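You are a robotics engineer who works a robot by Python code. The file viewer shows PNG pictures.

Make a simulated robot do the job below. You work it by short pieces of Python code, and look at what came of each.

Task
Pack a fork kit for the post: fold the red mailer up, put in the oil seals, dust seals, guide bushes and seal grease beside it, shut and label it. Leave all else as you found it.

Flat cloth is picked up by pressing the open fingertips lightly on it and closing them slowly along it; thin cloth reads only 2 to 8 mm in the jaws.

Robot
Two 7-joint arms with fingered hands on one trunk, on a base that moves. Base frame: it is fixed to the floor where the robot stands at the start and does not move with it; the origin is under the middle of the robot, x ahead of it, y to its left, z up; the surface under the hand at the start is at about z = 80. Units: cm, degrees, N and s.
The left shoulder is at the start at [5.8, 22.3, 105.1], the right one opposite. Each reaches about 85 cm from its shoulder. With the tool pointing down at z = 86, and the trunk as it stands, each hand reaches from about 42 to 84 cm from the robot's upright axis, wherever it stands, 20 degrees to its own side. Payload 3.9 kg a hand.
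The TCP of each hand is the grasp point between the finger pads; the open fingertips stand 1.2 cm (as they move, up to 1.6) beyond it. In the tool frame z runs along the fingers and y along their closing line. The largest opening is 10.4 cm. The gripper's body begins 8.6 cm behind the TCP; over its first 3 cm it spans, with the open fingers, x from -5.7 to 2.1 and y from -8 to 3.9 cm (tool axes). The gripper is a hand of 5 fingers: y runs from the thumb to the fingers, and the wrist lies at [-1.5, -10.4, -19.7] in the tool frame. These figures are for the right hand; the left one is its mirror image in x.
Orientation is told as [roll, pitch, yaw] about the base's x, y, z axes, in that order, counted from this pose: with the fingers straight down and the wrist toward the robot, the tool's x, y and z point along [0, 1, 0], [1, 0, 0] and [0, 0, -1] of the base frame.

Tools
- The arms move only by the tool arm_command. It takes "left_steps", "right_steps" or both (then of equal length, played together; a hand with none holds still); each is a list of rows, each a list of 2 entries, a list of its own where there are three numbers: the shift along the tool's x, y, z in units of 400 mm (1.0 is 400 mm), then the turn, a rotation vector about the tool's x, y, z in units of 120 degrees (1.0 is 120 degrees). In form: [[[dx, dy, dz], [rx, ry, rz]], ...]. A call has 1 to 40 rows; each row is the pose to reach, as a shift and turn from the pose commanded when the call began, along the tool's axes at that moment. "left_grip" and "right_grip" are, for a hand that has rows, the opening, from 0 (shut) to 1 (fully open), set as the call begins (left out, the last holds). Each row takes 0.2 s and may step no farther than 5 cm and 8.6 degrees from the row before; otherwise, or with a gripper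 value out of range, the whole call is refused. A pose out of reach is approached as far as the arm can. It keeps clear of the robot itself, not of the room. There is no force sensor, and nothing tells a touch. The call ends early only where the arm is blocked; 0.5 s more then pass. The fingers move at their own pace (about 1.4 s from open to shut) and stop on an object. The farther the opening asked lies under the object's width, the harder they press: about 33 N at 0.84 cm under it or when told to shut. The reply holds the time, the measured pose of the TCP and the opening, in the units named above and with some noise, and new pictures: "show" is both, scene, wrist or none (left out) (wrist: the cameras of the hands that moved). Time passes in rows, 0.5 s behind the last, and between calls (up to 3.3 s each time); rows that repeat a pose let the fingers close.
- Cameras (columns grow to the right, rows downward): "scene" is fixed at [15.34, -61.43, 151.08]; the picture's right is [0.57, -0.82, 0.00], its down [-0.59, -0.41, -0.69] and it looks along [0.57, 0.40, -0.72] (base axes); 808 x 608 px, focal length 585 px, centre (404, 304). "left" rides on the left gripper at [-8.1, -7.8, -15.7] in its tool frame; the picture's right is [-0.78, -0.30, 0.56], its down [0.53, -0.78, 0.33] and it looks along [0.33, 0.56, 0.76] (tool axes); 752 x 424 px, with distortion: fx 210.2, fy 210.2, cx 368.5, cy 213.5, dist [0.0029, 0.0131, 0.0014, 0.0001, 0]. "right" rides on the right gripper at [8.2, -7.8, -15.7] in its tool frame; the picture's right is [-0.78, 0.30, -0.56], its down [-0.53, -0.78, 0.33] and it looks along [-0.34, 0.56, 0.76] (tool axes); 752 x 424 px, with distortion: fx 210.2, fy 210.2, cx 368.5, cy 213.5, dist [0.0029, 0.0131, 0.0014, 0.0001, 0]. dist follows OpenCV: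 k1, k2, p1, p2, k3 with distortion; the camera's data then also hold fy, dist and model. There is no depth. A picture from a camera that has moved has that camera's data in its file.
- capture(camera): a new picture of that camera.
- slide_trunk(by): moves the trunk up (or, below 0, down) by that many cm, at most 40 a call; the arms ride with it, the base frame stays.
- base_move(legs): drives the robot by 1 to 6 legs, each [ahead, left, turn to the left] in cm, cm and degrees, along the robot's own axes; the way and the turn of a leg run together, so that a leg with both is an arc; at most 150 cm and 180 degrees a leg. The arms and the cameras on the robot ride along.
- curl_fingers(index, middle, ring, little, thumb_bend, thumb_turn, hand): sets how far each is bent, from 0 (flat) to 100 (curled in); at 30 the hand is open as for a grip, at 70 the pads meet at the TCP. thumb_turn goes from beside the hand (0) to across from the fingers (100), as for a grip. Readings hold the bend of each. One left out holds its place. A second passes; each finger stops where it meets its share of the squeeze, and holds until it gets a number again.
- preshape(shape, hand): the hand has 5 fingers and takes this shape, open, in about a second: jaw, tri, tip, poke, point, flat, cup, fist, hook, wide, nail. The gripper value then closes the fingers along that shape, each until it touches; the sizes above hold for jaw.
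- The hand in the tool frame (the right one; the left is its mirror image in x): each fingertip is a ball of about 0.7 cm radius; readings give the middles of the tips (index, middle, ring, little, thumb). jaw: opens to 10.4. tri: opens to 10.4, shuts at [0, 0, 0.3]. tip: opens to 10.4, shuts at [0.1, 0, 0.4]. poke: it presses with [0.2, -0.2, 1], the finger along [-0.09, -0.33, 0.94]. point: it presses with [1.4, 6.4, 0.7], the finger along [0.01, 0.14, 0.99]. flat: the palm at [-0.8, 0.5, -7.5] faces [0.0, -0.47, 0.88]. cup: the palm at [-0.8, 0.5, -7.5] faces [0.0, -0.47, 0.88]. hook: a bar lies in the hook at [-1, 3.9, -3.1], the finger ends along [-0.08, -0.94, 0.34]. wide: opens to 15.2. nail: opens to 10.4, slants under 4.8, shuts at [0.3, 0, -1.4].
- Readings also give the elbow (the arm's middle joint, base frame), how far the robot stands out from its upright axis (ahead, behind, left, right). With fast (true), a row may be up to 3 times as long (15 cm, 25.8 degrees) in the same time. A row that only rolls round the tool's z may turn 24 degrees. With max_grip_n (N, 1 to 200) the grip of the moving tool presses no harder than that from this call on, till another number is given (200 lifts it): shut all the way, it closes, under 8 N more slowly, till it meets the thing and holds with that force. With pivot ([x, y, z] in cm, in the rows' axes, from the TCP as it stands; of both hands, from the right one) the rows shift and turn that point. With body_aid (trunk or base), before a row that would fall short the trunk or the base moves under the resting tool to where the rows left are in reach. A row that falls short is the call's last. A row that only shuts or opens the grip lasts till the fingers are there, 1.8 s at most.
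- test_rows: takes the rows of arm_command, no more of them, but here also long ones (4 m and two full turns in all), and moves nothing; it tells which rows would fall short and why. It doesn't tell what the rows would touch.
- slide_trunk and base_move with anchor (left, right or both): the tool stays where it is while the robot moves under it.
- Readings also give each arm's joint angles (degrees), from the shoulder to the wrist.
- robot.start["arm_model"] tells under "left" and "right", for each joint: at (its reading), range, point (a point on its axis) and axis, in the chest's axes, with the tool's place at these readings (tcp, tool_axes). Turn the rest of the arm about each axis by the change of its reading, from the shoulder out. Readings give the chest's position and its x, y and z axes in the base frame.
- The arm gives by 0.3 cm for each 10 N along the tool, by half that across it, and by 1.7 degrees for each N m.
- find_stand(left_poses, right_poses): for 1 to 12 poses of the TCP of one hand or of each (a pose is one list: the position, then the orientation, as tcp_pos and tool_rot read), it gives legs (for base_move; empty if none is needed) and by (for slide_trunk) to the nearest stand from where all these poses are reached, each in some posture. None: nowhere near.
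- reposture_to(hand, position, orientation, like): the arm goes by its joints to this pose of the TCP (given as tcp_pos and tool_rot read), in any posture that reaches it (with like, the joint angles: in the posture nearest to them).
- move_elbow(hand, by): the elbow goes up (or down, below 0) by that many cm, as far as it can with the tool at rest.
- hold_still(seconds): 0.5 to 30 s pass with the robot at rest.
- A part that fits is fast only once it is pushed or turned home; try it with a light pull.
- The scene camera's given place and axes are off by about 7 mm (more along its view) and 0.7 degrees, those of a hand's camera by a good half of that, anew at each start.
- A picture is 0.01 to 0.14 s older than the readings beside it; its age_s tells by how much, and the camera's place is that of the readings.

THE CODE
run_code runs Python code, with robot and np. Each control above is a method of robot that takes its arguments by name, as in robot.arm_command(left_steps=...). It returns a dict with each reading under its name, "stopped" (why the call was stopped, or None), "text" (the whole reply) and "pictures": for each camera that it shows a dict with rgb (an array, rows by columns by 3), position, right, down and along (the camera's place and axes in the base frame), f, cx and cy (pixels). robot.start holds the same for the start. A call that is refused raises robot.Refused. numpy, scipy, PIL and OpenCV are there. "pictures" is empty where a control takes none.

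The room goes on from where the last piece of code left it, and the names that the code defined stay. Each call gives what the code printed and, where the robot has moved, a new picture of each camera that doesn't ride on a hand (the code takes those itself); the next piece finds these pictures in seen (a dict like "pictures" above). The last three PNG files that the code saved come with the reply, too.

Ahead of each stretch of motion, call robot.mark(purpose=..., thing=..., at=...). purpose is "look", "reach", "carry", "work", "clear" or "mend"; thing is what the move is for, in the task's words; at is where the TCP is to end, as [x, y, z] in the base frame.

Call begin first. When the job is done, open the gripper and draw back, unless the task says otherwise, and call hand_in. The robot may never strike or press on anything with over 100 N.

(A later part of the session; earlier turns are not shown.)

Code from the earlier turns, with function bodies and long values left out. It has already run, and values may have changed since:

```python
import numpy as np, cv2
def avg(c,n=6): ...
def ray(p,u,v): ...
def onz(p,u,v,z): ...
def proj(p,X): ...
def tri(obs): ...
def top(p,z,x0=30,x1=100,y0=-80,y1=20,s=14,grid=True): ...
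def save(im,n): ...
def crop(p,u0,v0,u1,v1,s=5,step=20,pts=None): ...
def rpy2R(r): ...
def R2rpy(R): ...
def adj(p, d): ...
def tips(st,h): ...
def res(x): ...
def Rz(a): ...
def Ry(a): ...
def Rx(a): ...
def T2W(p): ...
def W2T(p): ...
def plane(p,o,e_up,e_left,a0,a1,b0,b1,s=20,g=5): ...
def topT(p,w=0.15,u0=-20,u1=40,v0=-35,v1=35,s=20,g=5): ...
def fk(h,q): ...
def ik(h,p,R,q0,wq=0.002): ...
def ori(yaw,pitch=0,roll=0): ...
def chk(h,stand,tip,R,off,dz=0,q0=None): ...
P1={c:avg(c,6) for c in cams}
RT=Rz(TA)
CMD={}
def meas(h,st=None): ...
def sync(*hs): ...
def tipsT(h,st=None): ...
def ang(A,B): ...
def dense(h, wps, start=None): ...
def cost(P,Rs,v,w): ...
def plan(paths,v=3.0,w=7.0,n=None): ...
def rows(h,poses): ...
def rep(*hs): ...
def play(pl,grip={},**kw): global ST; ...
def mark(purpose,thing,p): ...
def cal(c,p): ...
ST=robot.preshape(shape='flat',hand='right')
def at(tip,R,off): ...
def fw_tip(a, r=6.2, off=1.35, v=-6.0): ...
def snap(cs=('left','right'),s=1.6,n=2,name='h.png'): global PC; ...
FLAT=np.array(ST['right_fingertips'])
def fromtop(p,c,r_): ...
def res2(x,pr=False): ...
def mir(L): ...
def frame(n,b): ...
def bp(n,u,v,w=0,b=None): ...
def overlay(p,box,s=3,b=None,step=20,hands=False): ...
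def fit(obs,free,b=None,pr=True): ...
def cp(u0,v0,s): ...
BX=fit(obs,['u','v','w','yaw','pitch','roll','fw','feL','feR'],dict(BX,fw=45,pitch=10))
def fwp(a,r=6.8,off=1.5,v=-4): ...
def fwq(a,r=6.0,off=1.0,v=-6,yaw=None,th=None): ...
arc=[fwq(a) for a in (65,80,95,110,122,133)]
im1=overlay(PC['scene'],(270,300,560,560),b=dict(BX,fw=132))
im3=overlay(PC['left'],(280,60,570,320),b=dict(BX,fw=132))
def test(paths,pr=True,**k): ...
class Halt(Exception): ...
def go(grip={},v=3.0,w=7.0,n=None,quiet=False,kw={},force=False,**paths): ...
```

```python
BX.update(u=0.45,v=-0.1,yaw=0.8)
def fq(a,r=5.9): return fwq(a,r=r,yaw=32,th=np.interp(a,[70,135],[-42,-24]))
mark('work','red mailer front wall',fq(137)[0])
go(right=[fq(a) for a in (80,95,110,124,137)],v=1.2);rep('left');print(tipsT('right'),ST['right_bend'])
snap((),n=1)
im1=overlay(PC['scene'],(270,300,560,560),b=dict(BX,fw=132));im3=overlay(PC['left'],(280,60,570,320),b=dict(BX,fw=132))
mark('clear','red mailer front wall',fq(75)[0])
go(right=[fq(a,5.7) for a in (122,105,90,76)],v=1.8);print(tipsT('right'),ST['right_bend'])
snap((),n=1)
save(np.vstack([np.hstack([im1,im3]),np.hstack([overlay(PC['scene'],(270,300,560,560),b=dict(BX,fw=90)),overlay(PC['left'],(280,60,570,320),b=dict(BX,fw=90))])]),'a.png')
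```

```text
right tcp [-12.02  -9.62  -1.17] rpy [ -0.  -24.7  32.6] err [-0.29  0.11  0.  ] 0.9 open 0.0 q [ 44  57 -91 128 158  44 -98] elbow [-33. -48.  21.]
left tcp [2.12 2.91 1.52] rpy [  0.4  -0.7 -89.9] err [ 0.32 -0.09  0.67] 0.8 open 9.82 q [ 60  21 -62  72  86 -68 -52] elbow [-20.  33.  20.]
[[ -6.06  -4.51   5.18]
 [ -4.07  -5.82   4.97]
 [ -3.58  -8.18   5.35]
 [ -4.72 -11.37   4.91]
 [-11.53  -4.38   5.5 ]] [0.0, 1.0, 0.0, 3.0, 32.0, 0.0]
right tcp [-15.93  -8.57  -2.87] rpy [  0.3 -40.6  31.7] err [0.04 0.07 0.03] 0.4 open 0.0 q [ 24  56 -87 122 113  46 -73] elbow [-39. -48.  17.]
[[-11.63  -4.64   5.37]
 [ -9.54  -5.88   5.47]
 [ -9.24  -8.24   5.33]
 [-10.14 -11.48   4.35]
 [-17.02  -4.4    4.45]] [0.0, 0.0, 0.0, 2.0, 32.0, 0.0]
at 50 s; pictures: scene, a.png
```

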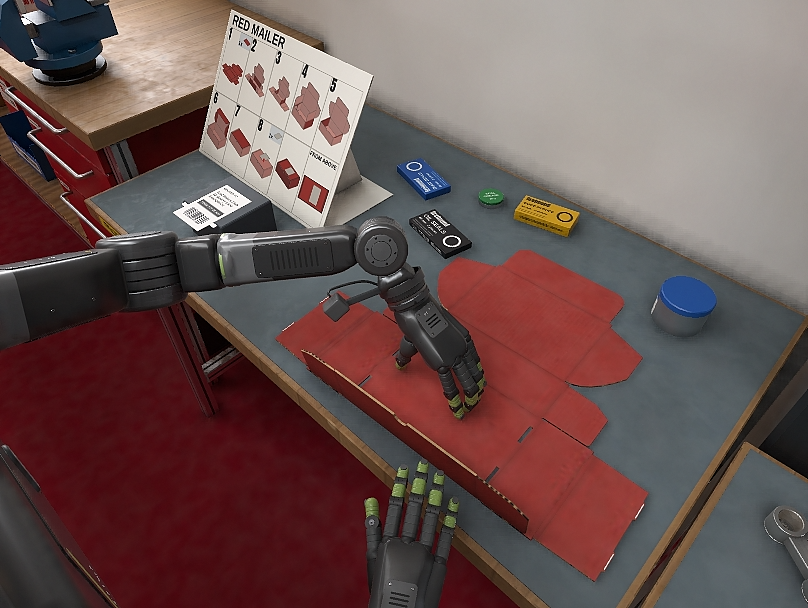

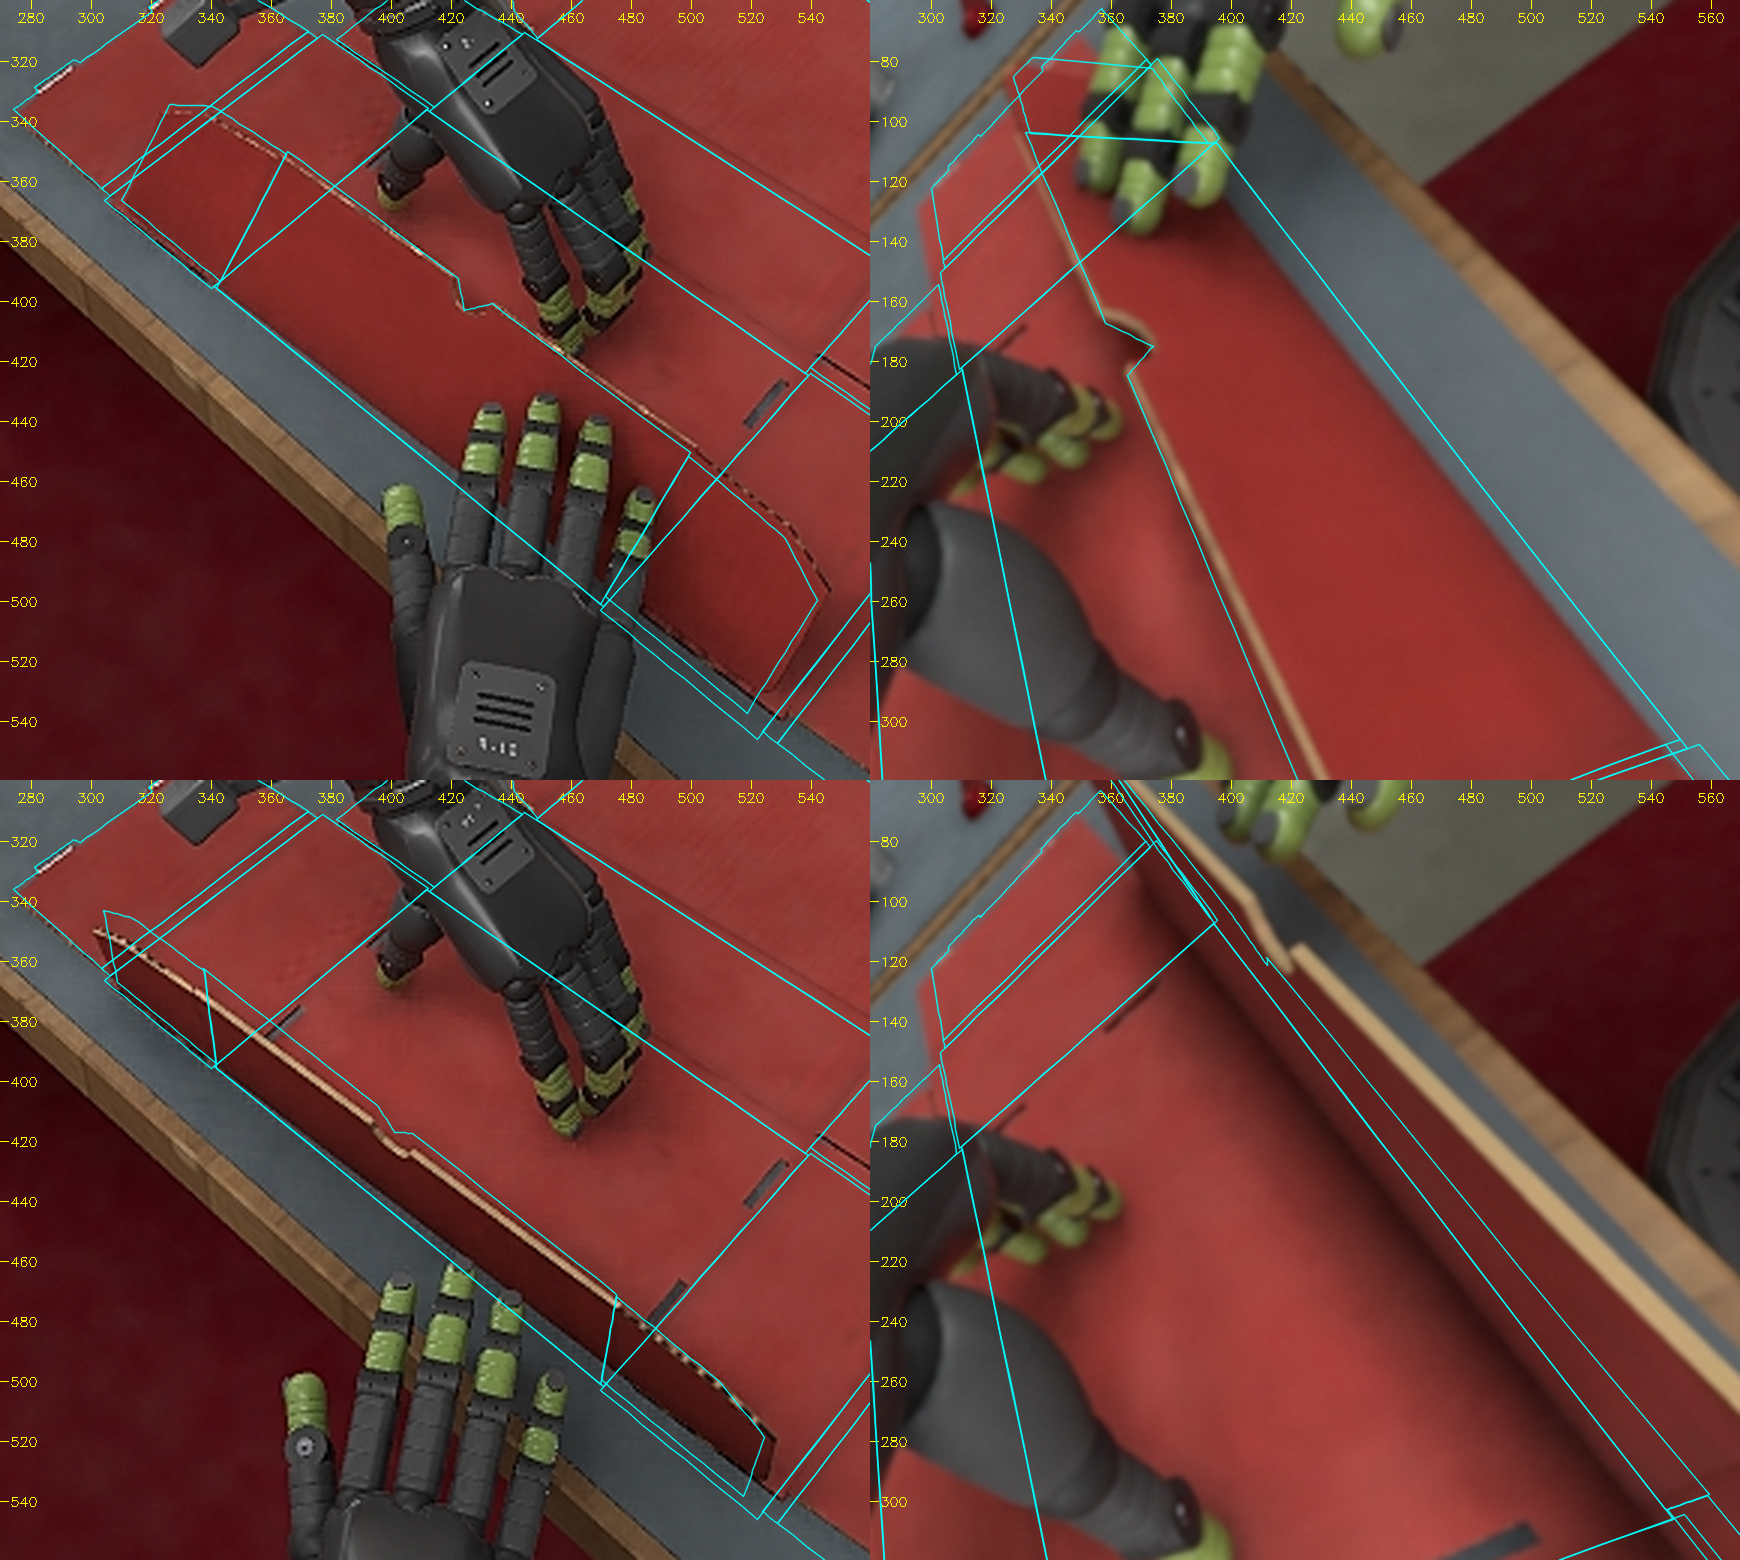

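```python
snap((),n=3)
save(crop(PC['scene'],260,230,680,608,4),'a.png')
save(crop(PC['left'],280,0,752,424,3),'b.png')
```

```text
at 50 s; pictures: a.png, b.png
```

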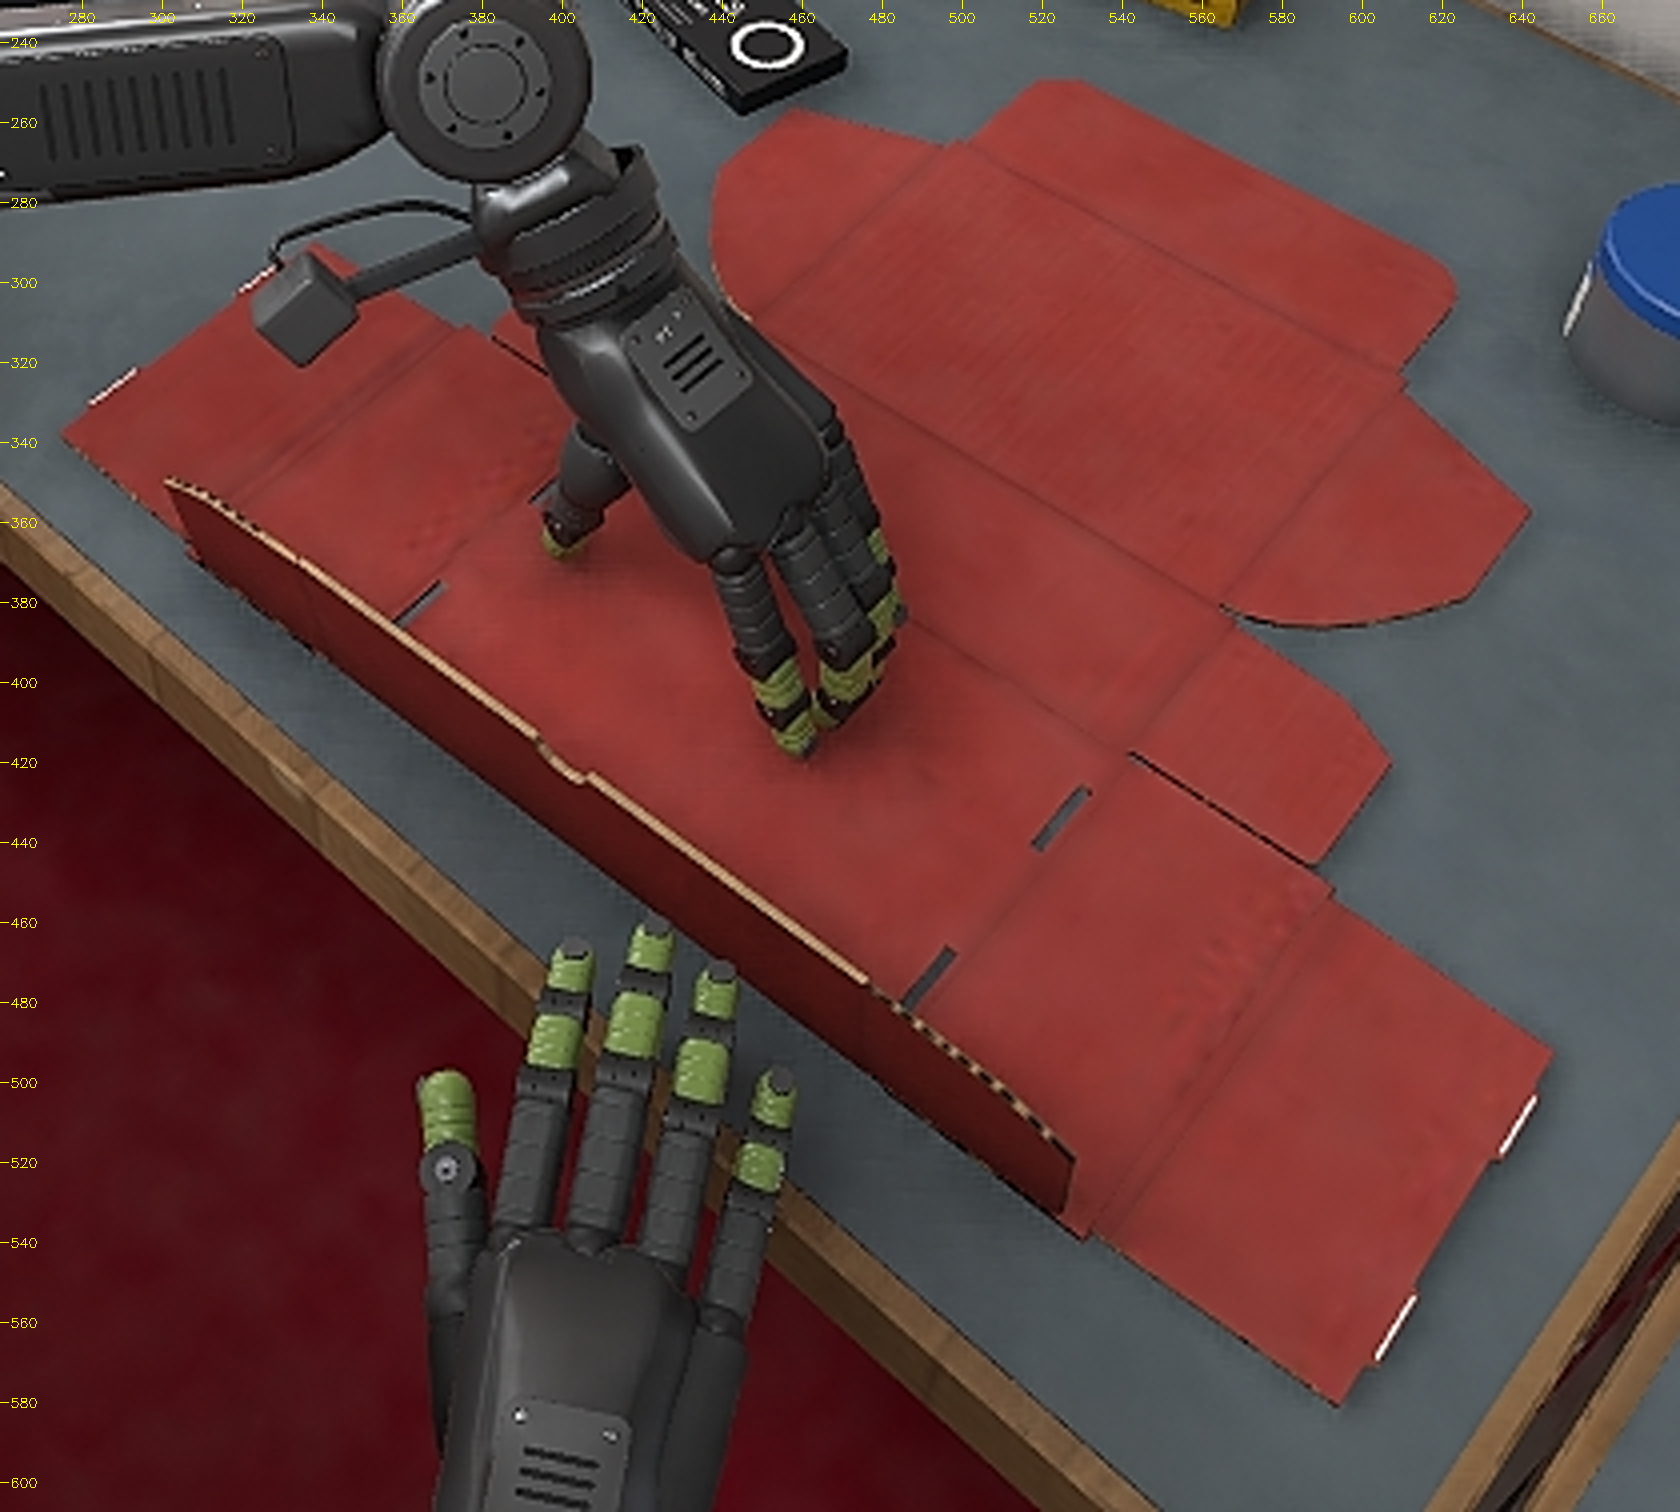

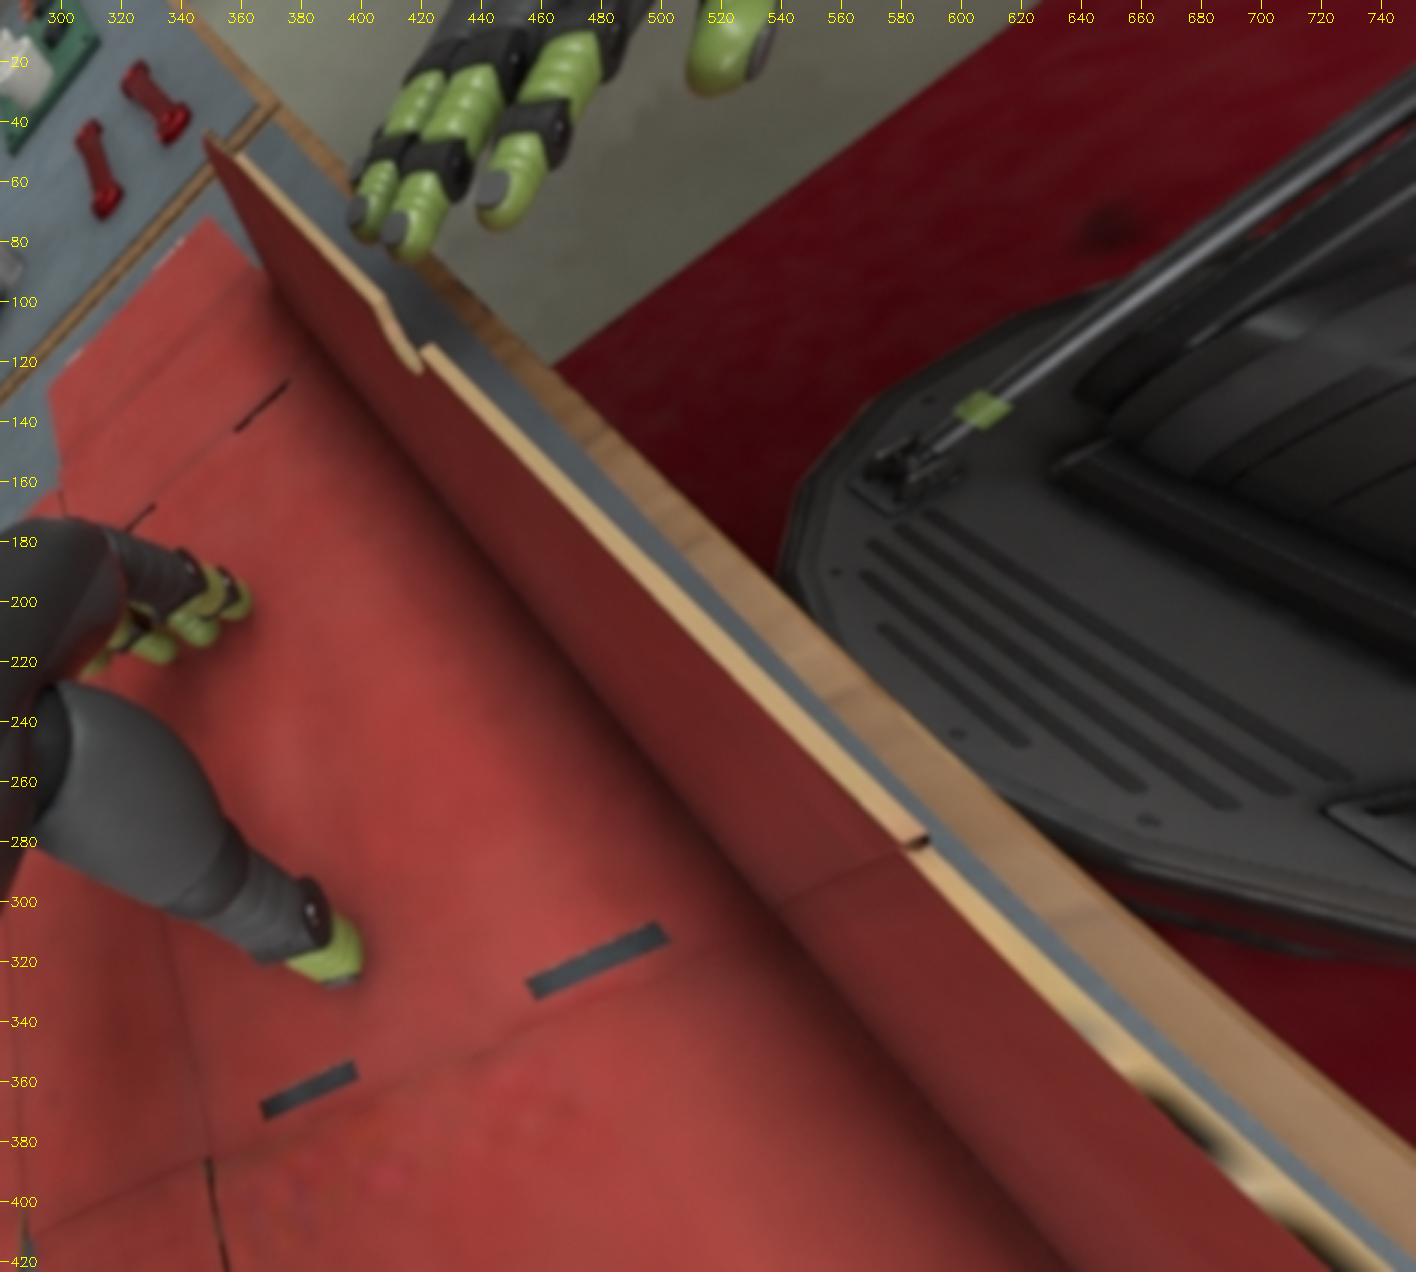

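```python
a=cp(260,230,4);c_=cp(280,0,3)
obs=[('scene','iL',-7.15,28,a(62,434)),('scene','iR',-7.15,-28,a(1339,1404)),('scene','iR',7.1,-28,a(1552,1053)),('scene','wiR',27.25,-17.75,a(1530,511)),('scene','wiL',27.25,17.75,a(791,107)),('scene','base',4.1,-11.45,a(1061,819)),
('scene','fw',-15.42,1,a(538,738)),('scene','fw',-15.42,-1,a(590,773)),('scene','fw',-15.42,-11.78,a(867,977)),('scene','fw',-15.42,11.78,a(304,560)),
('left','base',-4.1,11.45,c_(597,961)),('left','base',4.1,11.45,c_(309,1090)),('left','fw',-15.42,1,c_(420,351)),('left','fw',-15.42,11.78,c_(905,843))]
BX=fit(obs,['u','v','yaw','fw'],dict(BX,fw=85))
def handR(f,n,h='right'):
    # orientation of the flat hand from its finger direction and palm normal
    f=np.array(f,float);f/=np.linalg.norm(f);n=np.array(n,float);n-=f*(n@f);n/=np.linalg.norm(n)
    y=(f-n)/2**.5;z=(f+n)/2**.5;return np.array([np.cross(y,z),y,z]).T
def cs(a): return np.cos(np.radians(a)),np.sin(np.radians(a))
def bwR(a,inc,yaw=0):
    c,s=cs(a);en=np.array([-s,0,c]);er=np.array([c,0,s]);ci,si=cs(inc)
    return Rz(yaw)@handR(np.array([0,ci,0])-si*en,en)
Cx=RT.T@np.array(ST['chest axes']).T;Cp=W2T(ST['chest position']);print(Cp)
def chk2(h,d,pose,q0):
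    q,e=ik(h,Cx.T@(pose[0]-Cp-d),Cx.T@pose[1],np.array(q0,float));return q,round(e,2),(Cx@fk(h,q)[2][3]+Cp+d).round(0)
for d in [(6,0,0),(9,0,0),(9,-5,0)]:
    print(d);q=[70,30,-30,50,90,-90,70]
    for a_,inc in [(0,16),(45,0),(85,-15),(110,-15),(138,-15)]:
        c,s=cs(a_);q,e,el=chk2('right',np.array(d),at([8.4+8.5*c+s,-8,8.5*s+1-c*0],bwR(a_,inc),FLAT[1]),q);print('  ',a_,q.round(0),e,el)
    print('  left',*[x.round(0) if hasattr(x,'round') else x for x in chk2('left',np.array(d),(np.array([-7.5,0,4.7]),ori(0)),ST['left_joint angles'])])
```

```text
{'u': 1.1, 'v': -0.0, 'yaw': 2.6, 'fw': 82.3} res [-1.5 -0.6 -1.2  0.7 -0.1 -0.3 -0.2  0.1  0.1  0.1 -0.5 -0.7  0.2 -2.4 -0.8 -2.3  0.1 -1.1 -1.2 -2.5 -0.6 -0.4 -1.6 -0.1 -2.5 -4.2  0.3 -0.6]
[-50.73   0.46  36.45]
(6, 0, 0)
   0 [ 66.  13. -24.   7. 108. -96.  69.] 0.4 [-11. -28.  23.]
   45 [  53.   17.  -15.   27.  115. -105.   32.] 0.0 [-15. -30.  17.]
   85 [  66.   20.  -82.   16.  164. -115.  -22.] 0.4 [-13. -31.  22.]
   110 [ 62.  36. -79.  47. 156. -96. -42.] 0.0 [-16. -39.  22.]
   138 [ 56.  45. -75.  65. 147. -80. -65.] 0.0 [-21. -43.  22.]
  left [  28.    5.  -56.  123.   -8. -112.   52.] 0.0 [-26.  25.   7.]
(9, 0, 0)
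   0 [ 51.  18. -20.  37. 109. -92.  82.] 0.0 [-13. -31.  16.]
   45 [  42.   19.  -10.   46.  116. -102.   40.] 0.0 [-16. -32.  13.]
   85 [  49.   22.  -26.   38.  121. -115.   -6.] 0.0 [-14. -33.  16.]
   110 [  38.   27.  -22.   59.  116. -108.  -23.] 0.0 [-19. -36.  13.]
   138 [ 28.  31. -18.  74. 108. -99. -47.] 0.0 [-24. -38.  11.]
  left [  43.   14.  -74.  127.    8. -115.   77.] 0.0 [-17.  29.  12.]
(9, -5, 0)
   0 [ 49.  15. -21.  42. 108. -87.  85.] 0.0 [-13. -34.  15.]
   45 [ 40.  15. -12.  51. 114. -96.  42.] 0.0 [-17. -35.  12.]
   85 [  45.   15.  -15.   44.  110. -113.   -1.] 0.0 [-15. -34.  14.]
   110 [  35.   18.  -13.   63.  105. -109.  -18.] 0.0 [-19. -36.  11.]
   138 [  26.   21.  -11.   77.   98. -101.  -42.] 0.0 [-24. -38.   8.]
  left [  26.   16.  -57.  134.   -3. -113.   56.] 0.0 [-24.  25.   7.]
at 50 s; pictures: none, as the robot has not moved
```

```python
BX['fw']=83.5
def B2T(p,b=None):
    b=b or BX;return np.array([b['u'],b['v'],0])+Rz(b['yaw'])@np.array(p,float)
def T2B(p,b=None):
    b=b or BX;return (np.array(p,float)-[b['u'],b['v'],0])@Rz(b['yaw'])
def inB(pose,b=None):
    b=b or BX;return B2T(pose[0],b),Rz(b['yaw'])@pose[1]
B2=dict(BX,u=0.5,v=0.5,yaw=-20)
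def bwR(a,inc,lag=0):
    c,s=cs(a-lag);en=np.array([-s,0,c]);c,s=cs(a);e0=np.array([-s,0,c]);ci,si=cs(inc)
    return handR(np.array([0,ci,0])-si*e0,en)
Lp=[([2,3,9.5],ori(-80)),([-5,3,12.5],ori(-25,-5)),inB(([-9,3.5,10],ori(0,-7))),inB(([-8.32,3.5,4.8],ori(0,-7)))]
Rw=inB(at([17,-35,8],bwR(0,17,12),FLAT[1]),B2)
Rp=[at([-13,-12,9],ori(35,-35),FLAT[1]),at([-10,-28,13],handR([.75,.62,-.2],[-.64,.77,0]),FLAT[1]),Rw]
print(Rw[0],R2rpy(Rw[1]))
test(dict(left=Lp,right=Rp))
Rin=[inB(at(p,bwR(0,17,12),FLAT[1]),B2) for p in ([16.5,-24,2.2],[16,-8,1.7])]
Rarc=[inB(at([7.65+8.5*cs(a)[0]+cs(a)[1],-8,8.5*cs(a)[1]-cs(a)[0]+.2],bwR(a,inc,15),FLAT[1]),B2) for a,inc in [(30,10),(60,0),(95,-8),(115,-12),(138,-15)]]
test(dict(right=Rp+Rin),v=4.5,w=8);test(dict(right=Rp+Rin+Rarc),n=40)
```

```text
[  6.19 -42.47  17.79] [-155.41   60.09   87.92]
31 rows: right hand would fall short: row 30, 31 (row 30: joint 7 at its end (1 is at the shoulder); short by 0.7 cm and 74.0 degrees; another posture of the arm reaches the last pose; with body_aid the robot looks for a place from which the rows are in reach)
33 rows: right hand would fall short: row 26, 27, 28, 29, 30, 31, 32, 33 (row 26: joint 7 at its end (1 is at the shoulder); short by 0.4 cm and 74.0 degrees; another posture of the arm reaches the last pose; with body_aid the robot looks for a place from which the rows are in reach)
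40 rows: right hand would fall short: row 20, 21, 22, 23, 24, 25, 26, 27 (row 20: joint 7 at its end (1 is at the shoulder); short by 0.5 cm and 74.0 degrees; another posture of the arm reaches the last pose; with body_aid the robot looks for a place from which the rows are in reach)
at 50 s; pictures: scene
```

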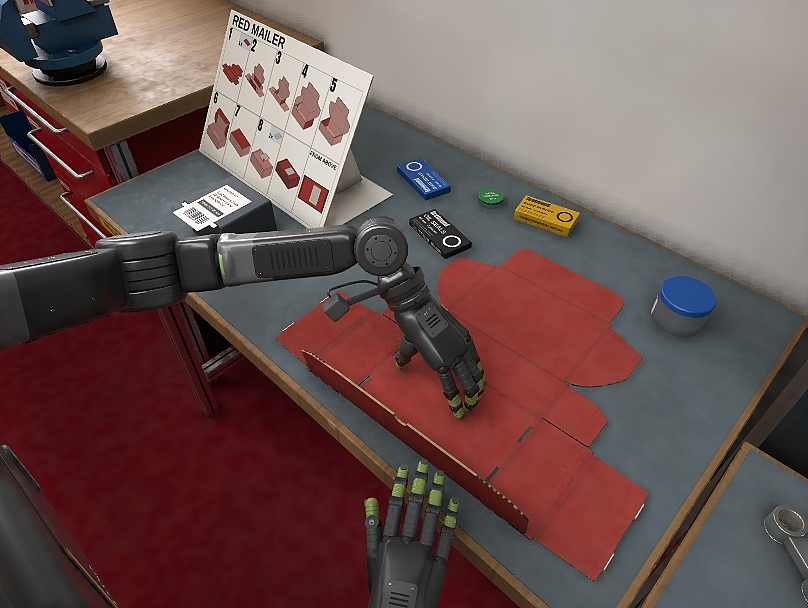

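```python
def chest():
    global Cx,Cp
    Cx=RT.T@np.array(ST['chest axes']).T;Cp=W2T(ST['chest position'])
def ikT(h,pose,q0):
    chest();return ik(h,Cx.T@(pose[0]-Cp),Cx.T@pose[1],np.array(q0,float))
def fkT(h,q):
    p,R,pts=fk(h,q);U,_,Vt=np.linalg.svd(Cx@R);return Cx@p+Cp,U@Vt
def jpath(h,qs,n=10):
    out=[]
    for a,b in zip(qs,qs[1:]): out+=[fkT(h,np.array(a)+(np.array(b)-a)*t) for t in np.linspace(0,1,n+1)[1:]]
    return out
q0=np.array(ST['right_joint angles'])
qg,e=ikT('right',Rw,[35,65,-35,85,120,-75,70]);print(qg,e)
qm=q0+(qg-q0)*.3
p,R=fkT('right',qm);print(p+R@FLAT[1])
qm,e=ikT('right',at([-12,-20,13],R,FLAT[1]),qm);print(qm)
Rp=jpath('right',[q0,qm,qg],6)
for p,R in Rp: print(p+R@FLAT[1],p+R@np.array([-1.5,-10.4,-19.7]),p+R@np.array([8.2,-7.8,-15.7]))
Rp[-1]=Rw
test(dict(left=Lp,right=Rp));test(dict(right=Rp+Rin+Rarc),n=40)
```

```text
[ 51.39  51.34 -29.82  33.02 135.93 -95.83  93.53] 0.003168410650125983
[  6.77 -15.37  -3.3 ]
[ 30.08  98.91 -80.4  143.43 109.96  19.28  -9.66]
[-9.41 -8.89  6.52] [-32.52 -23.84   7.  ] [-33.87 -13.12   6.75]
[ -9.38 -11.75   8.04] [-32.43 -26.74   9.32] [-33.74 -16.04  10.11]
[ -9.61 -14.28   9.51] [-32.58 -29.27  11.87] [-33.7  -18.66  13.6 ]
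[-10.12 -16.48  10.86] [-32.96 -31.39  14.59] [-33.72 -20.91  17.15]
[-10.91 -18.38  12.04] [-33.56 -33.08  17.39] [-33.78 -22.77  20.64]
[-12. -20.  13.] [-34.35 -34.34  20.24] [-33.85 -24.22  24.  ]
[ -4.27 -26.14   6.13] [-25.63 -38.93  17.87] [-23.13 -29.24  21.97]
[  2.9  -33.18   2.75] [-17.25 -43.8   18.19] [-11.87 -35.51  22.56]
[  7.49 -39.     1.85] [-10.62 -49.06  19.97] [ -2.42 -43.42  24.17]
[  8.93 -41.82   2.44] [ -6.39 -54.47  21.49] [  3.71 -52.01  24.47]
[  7.72 -41.17   4.4 ] [ -4.43 -59.27  21.19] [  6.36 -58.97  21.64]
[  4.5 -38.2   8. ] [ -4.1  -62.28  18.18] [  6.41 -61.71  15.73]
30 rows: right hand would fall short: row 29, 30 (row 29: joint 7 at its end (1 is at the shoulder); short by 0.2 cm and 77.0 degrees; another posture of the arm reaches the last pose; with body_aid the robot looks for a place from which the rows are in reach)
40 rows: right hand would fall short: row 20, 21, 22, 23, 24, 25, 26, 27 (row 20: joint 7 at its end (1 is at the shoulder); short by 0.1 cm and 75.0 degrees; another posture of the arm reaches the last pose; with body_aid the robot looks for a place from which the rows are in reach)
at 50 s; pictures: scene
```

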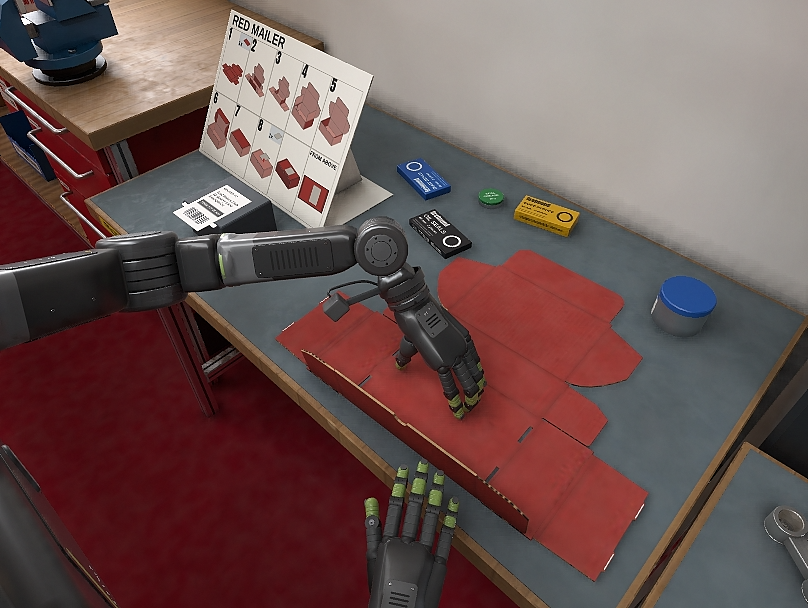

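```python
import itertools,time
def okp(paths,**k):
    pl=plan(paths,**k);r=robot.test_rows(**{h+'_steps':rows(h,pl[h][:40]) for h in pl});return 'short' not in r['text'],len(list(pl.values())[0])
t0=time.time()
for yaw,th,rl in itertools.product([30,50,70],[-40,-20,0],[0]):
    v1=at([-11,-13,11],ori((32+yaw)/2,(th-40)/2),FLAT[1]);v2=at([-3,-27,14],ori(yaw,th,rl),FLAT[1])
    v3=at([3,-36,12],Rz(-20)@bwR(90,0),FLAT[1])
    print(yaw,th,okp(dict(right=[v1,v2,v3,Rw]),v=4,w=8),round(time.time()-t0,1))
```

```text
30 -40 (False, 33) 1.2
30 -20 (False, 33) 3.4
30 0 (False, 33) 5.5
50 -40 (False, 33) 7.1
50 -20 (False, 33) 8.4
50 0 (False, 34) 9.2
70 -40 (False, 33) 10.3
70 -20 (False, 34) 11.6
70 0 (False, 36) 12.4
at 50 s; pictures: scene
```

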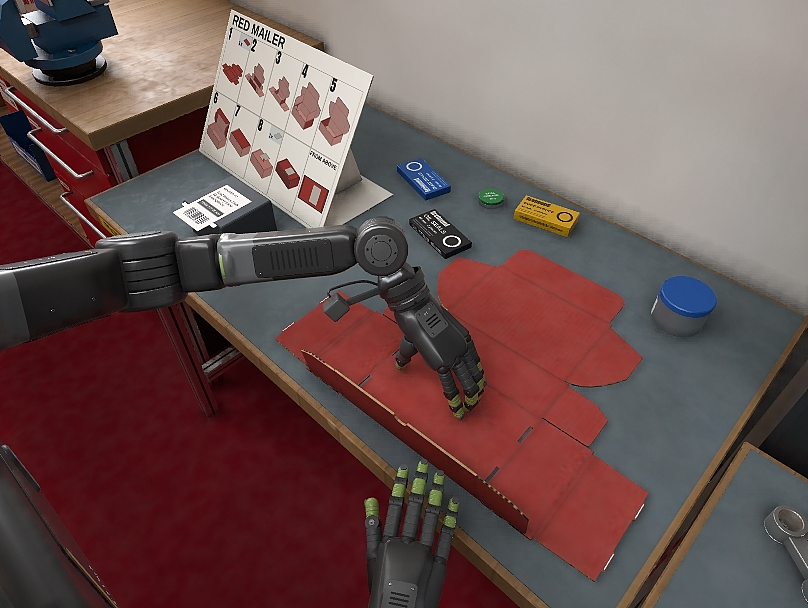

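```python
R1=at([-6,-28,21],ori(40,-35),FLAT[1])
mark('reach','red mailer front wall',Lp[-1][0])
go(left=Lp,right=[at([-11,-12,10],ori(34,-38),FLAT[1]),R1],grip=dict(left=0.6),v=3)
Rw=inB(at([17,-36,16],bwR(0,20,12),FLAT[1]),B2)
q0=np.array(ST['right_joint angles']);qg,e=ikT('right',Rw,[40,70,-35,70,120,-85,80]);print(q0,qg,e)
for p,R in jpath('right',[q0,qg],8): print(p+R@FLAT[1],p+R@FLAT[4],p+R@np.array([8.2,-7.8,-15.7]))
snap(('left',),s=2)
```

```text
left tcp [-7.28  3.31  4.91] rpy [ 0.4 -6.9  2.5] err [0.11 0.23 0.11] 0.4 open 6.42 q [  51   22  -74  120   10 -101   78] elbow [-23.  33.  16.]
right tcp [-12.62 -31.87  13.49] rpy [ -0.1 -35.4  40.3] err [-0.07  0.11  0.11] 0.5 open 0.0 q [ 23 106 -61 123  49  27  25] elbow [-48. -54.  43.]
[ 23.3 106.4 -60.8 123.4  49.   26.6  24.6] [ 55.15  58.25 -29.95  45.36 136.03 -93.01 106.17] 0.0010998680420879084
[  2.51 -38.11  18.84] [ -4.52 -35.09  19.69] [-21.91 -37.44  23.23]
[  7.71 -48.33  16.84] [  2.35 -43.53  19.59] [-14.18 -41.04  25.99]
[  9.64 -55.99  13.95] [  6.45 -51.    18.88] [ -7.6  -46.15  28.85]
[  9.53 -59.33  10.39] [  8.37 -55.93  17.21] [ -2.67 -52.1   30.77]
[  8.66 -57.82   7.51] [  9.05 -57.33  15.19] [  0.7  -57.7   31.02]
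[  7.69 -52.44   7.02] [  9.14 -55.23  14.05] [  2.98 -61.68  29.57]
[  6.4  -45.37   9.99] [  8.77 -50.76  14.96] [  4.73 -63.22  27.16]
[  4.16 -39.14  16.  ] [  7.59 -45.68  18.19] [  6.22 -62.26  24.81]
at 55 s; pictures: scene, h.png
```

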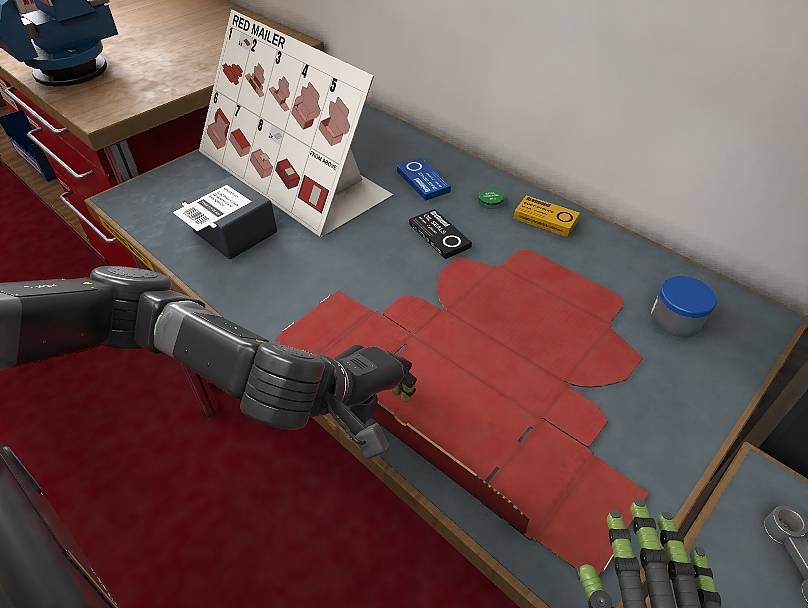

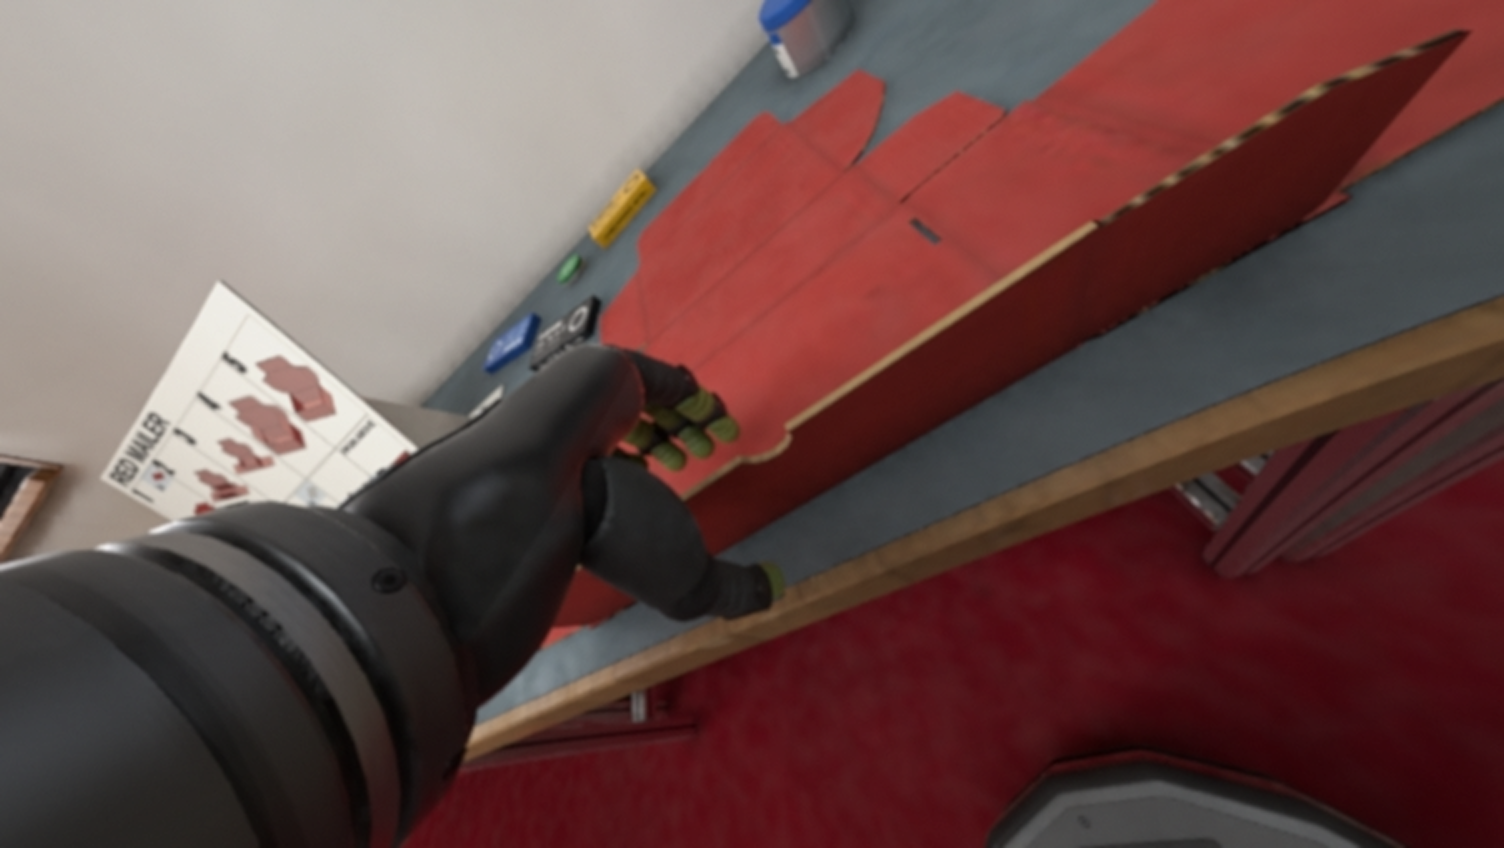

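```python
save(np.hstack([topT(cal('left',P1['left']),w=0,u0=-20,u1=45,v0=-95,v1=-25,s=12),topT(cal('right',P1['right']),w=0,u0=-20,u1=45,v0=-95,v1=-25,s=12)]),'a.png')
for tip in ([17,-33,22],[14,-30,24]):
    Rw=inB(at(tip,bwR(0,20,12),FLAT[1]),B2);qg,e=ikT('right',Rw,[40,70,-35,70,120,-85,80]);print(qg,e)
    print(np.array([p+R@FLAT[1] for p,R in jpath('right',[q0,qg],8)]).T)
```

```text
[ 59.56  59.62 -30.64  53.89 135.94 -88.64 115.77] 0.0007873580653549559
[[  2.37   7.76  10.22  10.79  10.48   9.7    8.13   5.19]
 [-37.25 -46.52 -53.36 -56.18 -54.48 -49.17 -42.31 -36.32]
 [ 19.57  18.24  16.08  13.37  11.4   11.78  15.47  22.  ]]
[ 54.01  64.76 -29.77  69.44 140.05 -79.29 121.42] 0.0005996874926814113
[[  1.62   6.71   9.27  10.06   9.82   8.81   6.82   3.4 ]
 [-35.78 -43.46 -48.93 -50.9  -49.   -44.04 -37.81 -32.48]
 [ 19.88  18.57  16.51  14.15  12.68  13.49  17.38  24.  ]]
at 55 s; pictures: a.png
```

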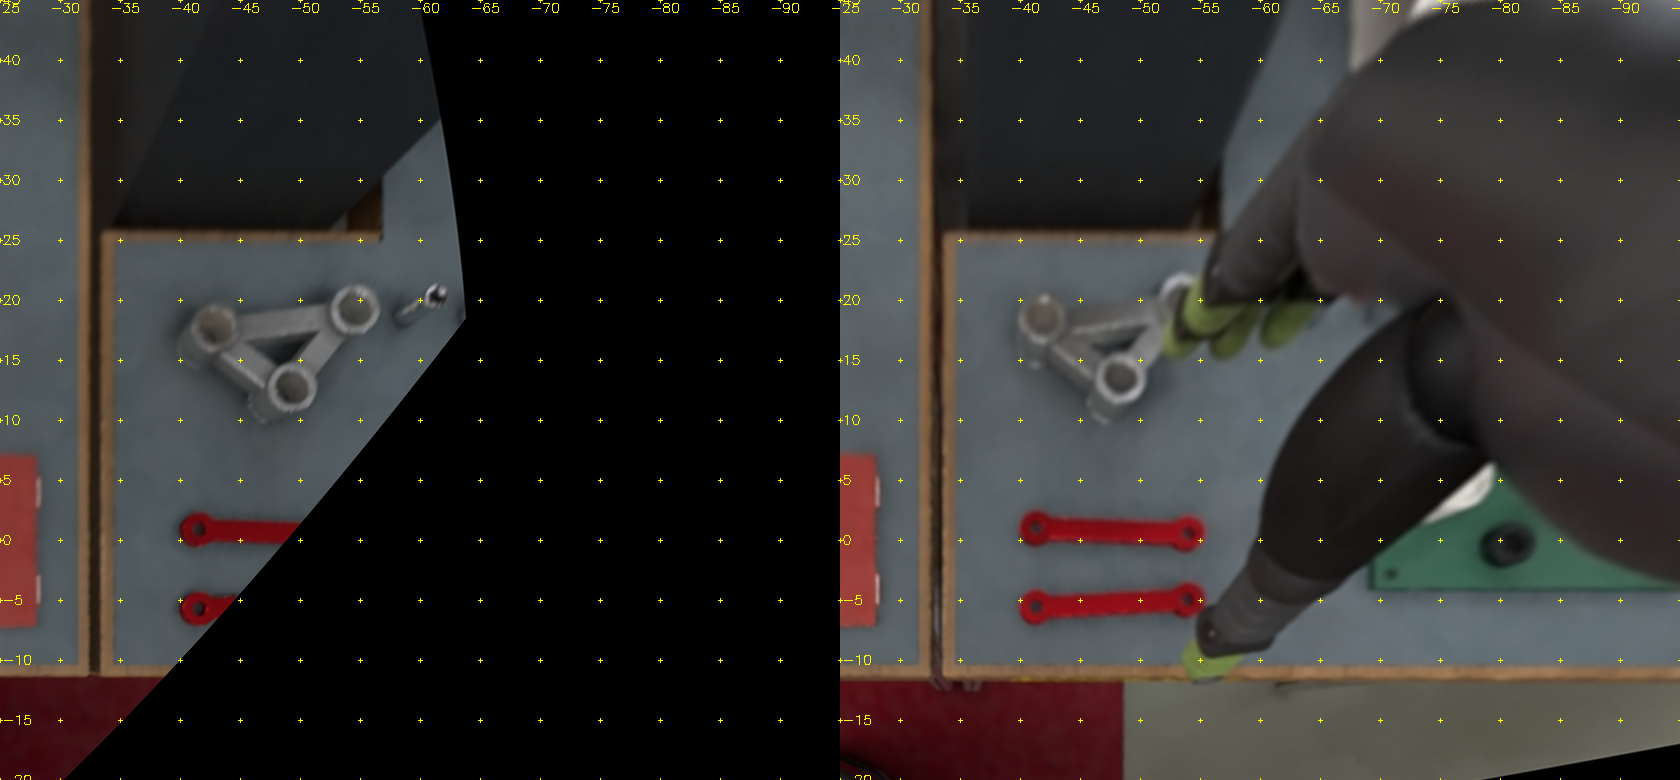

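```python
B2=dict(BX,u=-0.7,v=0.5,yaw=-20)
def repost(h,pose,like):
    global ST
    ST=robot.reposture_to(hand=h,position=[float(x) for x in T2W(pose[0])],orientation=[float(x) for x in R2rpy(RT@pose[1])],like=[float(x) for x in like])
    print('stopped',ST['stopped']);sync(h);rep(h);print('off by',CMD[h][0]-pose[0])
Rw=inB(at([17,-35,20],bwR(0,20,12),FLAT[1]),B2);qg,e=ikT('right',Rw,[50,60,-30,60,130,-85,100])
mark('reach','red mailer back wall',Rw[0]);repost('right',Rw,qg)
mark('work','red mailer (pinch the front wall)',CMD['left'][0])
go(left=[CMD['left']],grip=dict(left=0),n=1,kw=dict(max_grip_n=28))
print(ST['left_fingertips'],ST['left_bend'])
G=(T2B(CMD['left'][0]),Rz(-BX['yaw'])@CMD['left'][1])
def tilt(pose,t,u=37.5):
    o=np.array([u,0,0]);return o+Ry(t)@(pose[0]-o),Ry(t)@pose[1]
def mixB(a,b,s,su=None):
    return dict(a,u=a['u']+(b['u']-a['u'])*(s if su is None else su),v=a['v']+(b['v']-a['v'])*s,yaw=a['yaw']+(b['yaw']-a['yaw'])*s)
Lift=[inB(tilt(G,t),mixB(BX,B2,s,su)) for t,s,su in [(4,0,.2),(10,.25,.8),(15,.5,1),(20,.8,1),(24,1,1)]]
mark('work','red mailer (lift its front to get under the back wall)',Lift[-1][0])
go(left=Lift,v=2.2,w=5)
snap()
Bt=dict(B2,pitch=24);p=B2T(tilt((np.zeros(3),np.eye(3)),24)[0],B2);Bt.update(u=p[0],v=p[1],w=p[2])
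save(overlay(PC['scene'],(200,180,720,608),b=Bt),'a.png')
```

```text
stopped None
right tcp [  5.33 -42.06  29.81] rpy [-152.9   62.8   90.1] err [0. 0. 0.] 0.0 open 0.0 q [ 54  63 -30  55 140 -89 112] elbow [-33. -51.  27.]
off by [ 0.14 -0.06 -0.13]
left tcp [-7.29  3.29  4.86] rpy [ 0.4 -6.8  2.4] err [0.11 0.21 0.06] 0.5 open 0.0 q [  51   22  -74  120   10 -101   78] elbow [-23.  34.  16.]
[[-0.6, 0.35, 0.45], [1.1, 0.38, 0.23], [2.78, 0.23, 0.01], [4.26, 0.21, -1.31], [-0.03, -0.74, 0.21]] [70.0, 71.0, 71.0, 72.0, 69.0, 100.0]
left tcp [-1.88  4.86 23.  ] rpy [  0.3  17.1 -20.1] err [-0.11  0.25 -0.02] 0.4 open 0.0 q [  84   21  -62   97   68 -102   46] elbow [-16.  33.  32.]
at 65 s; pictures: scene, h.png, a.png
```

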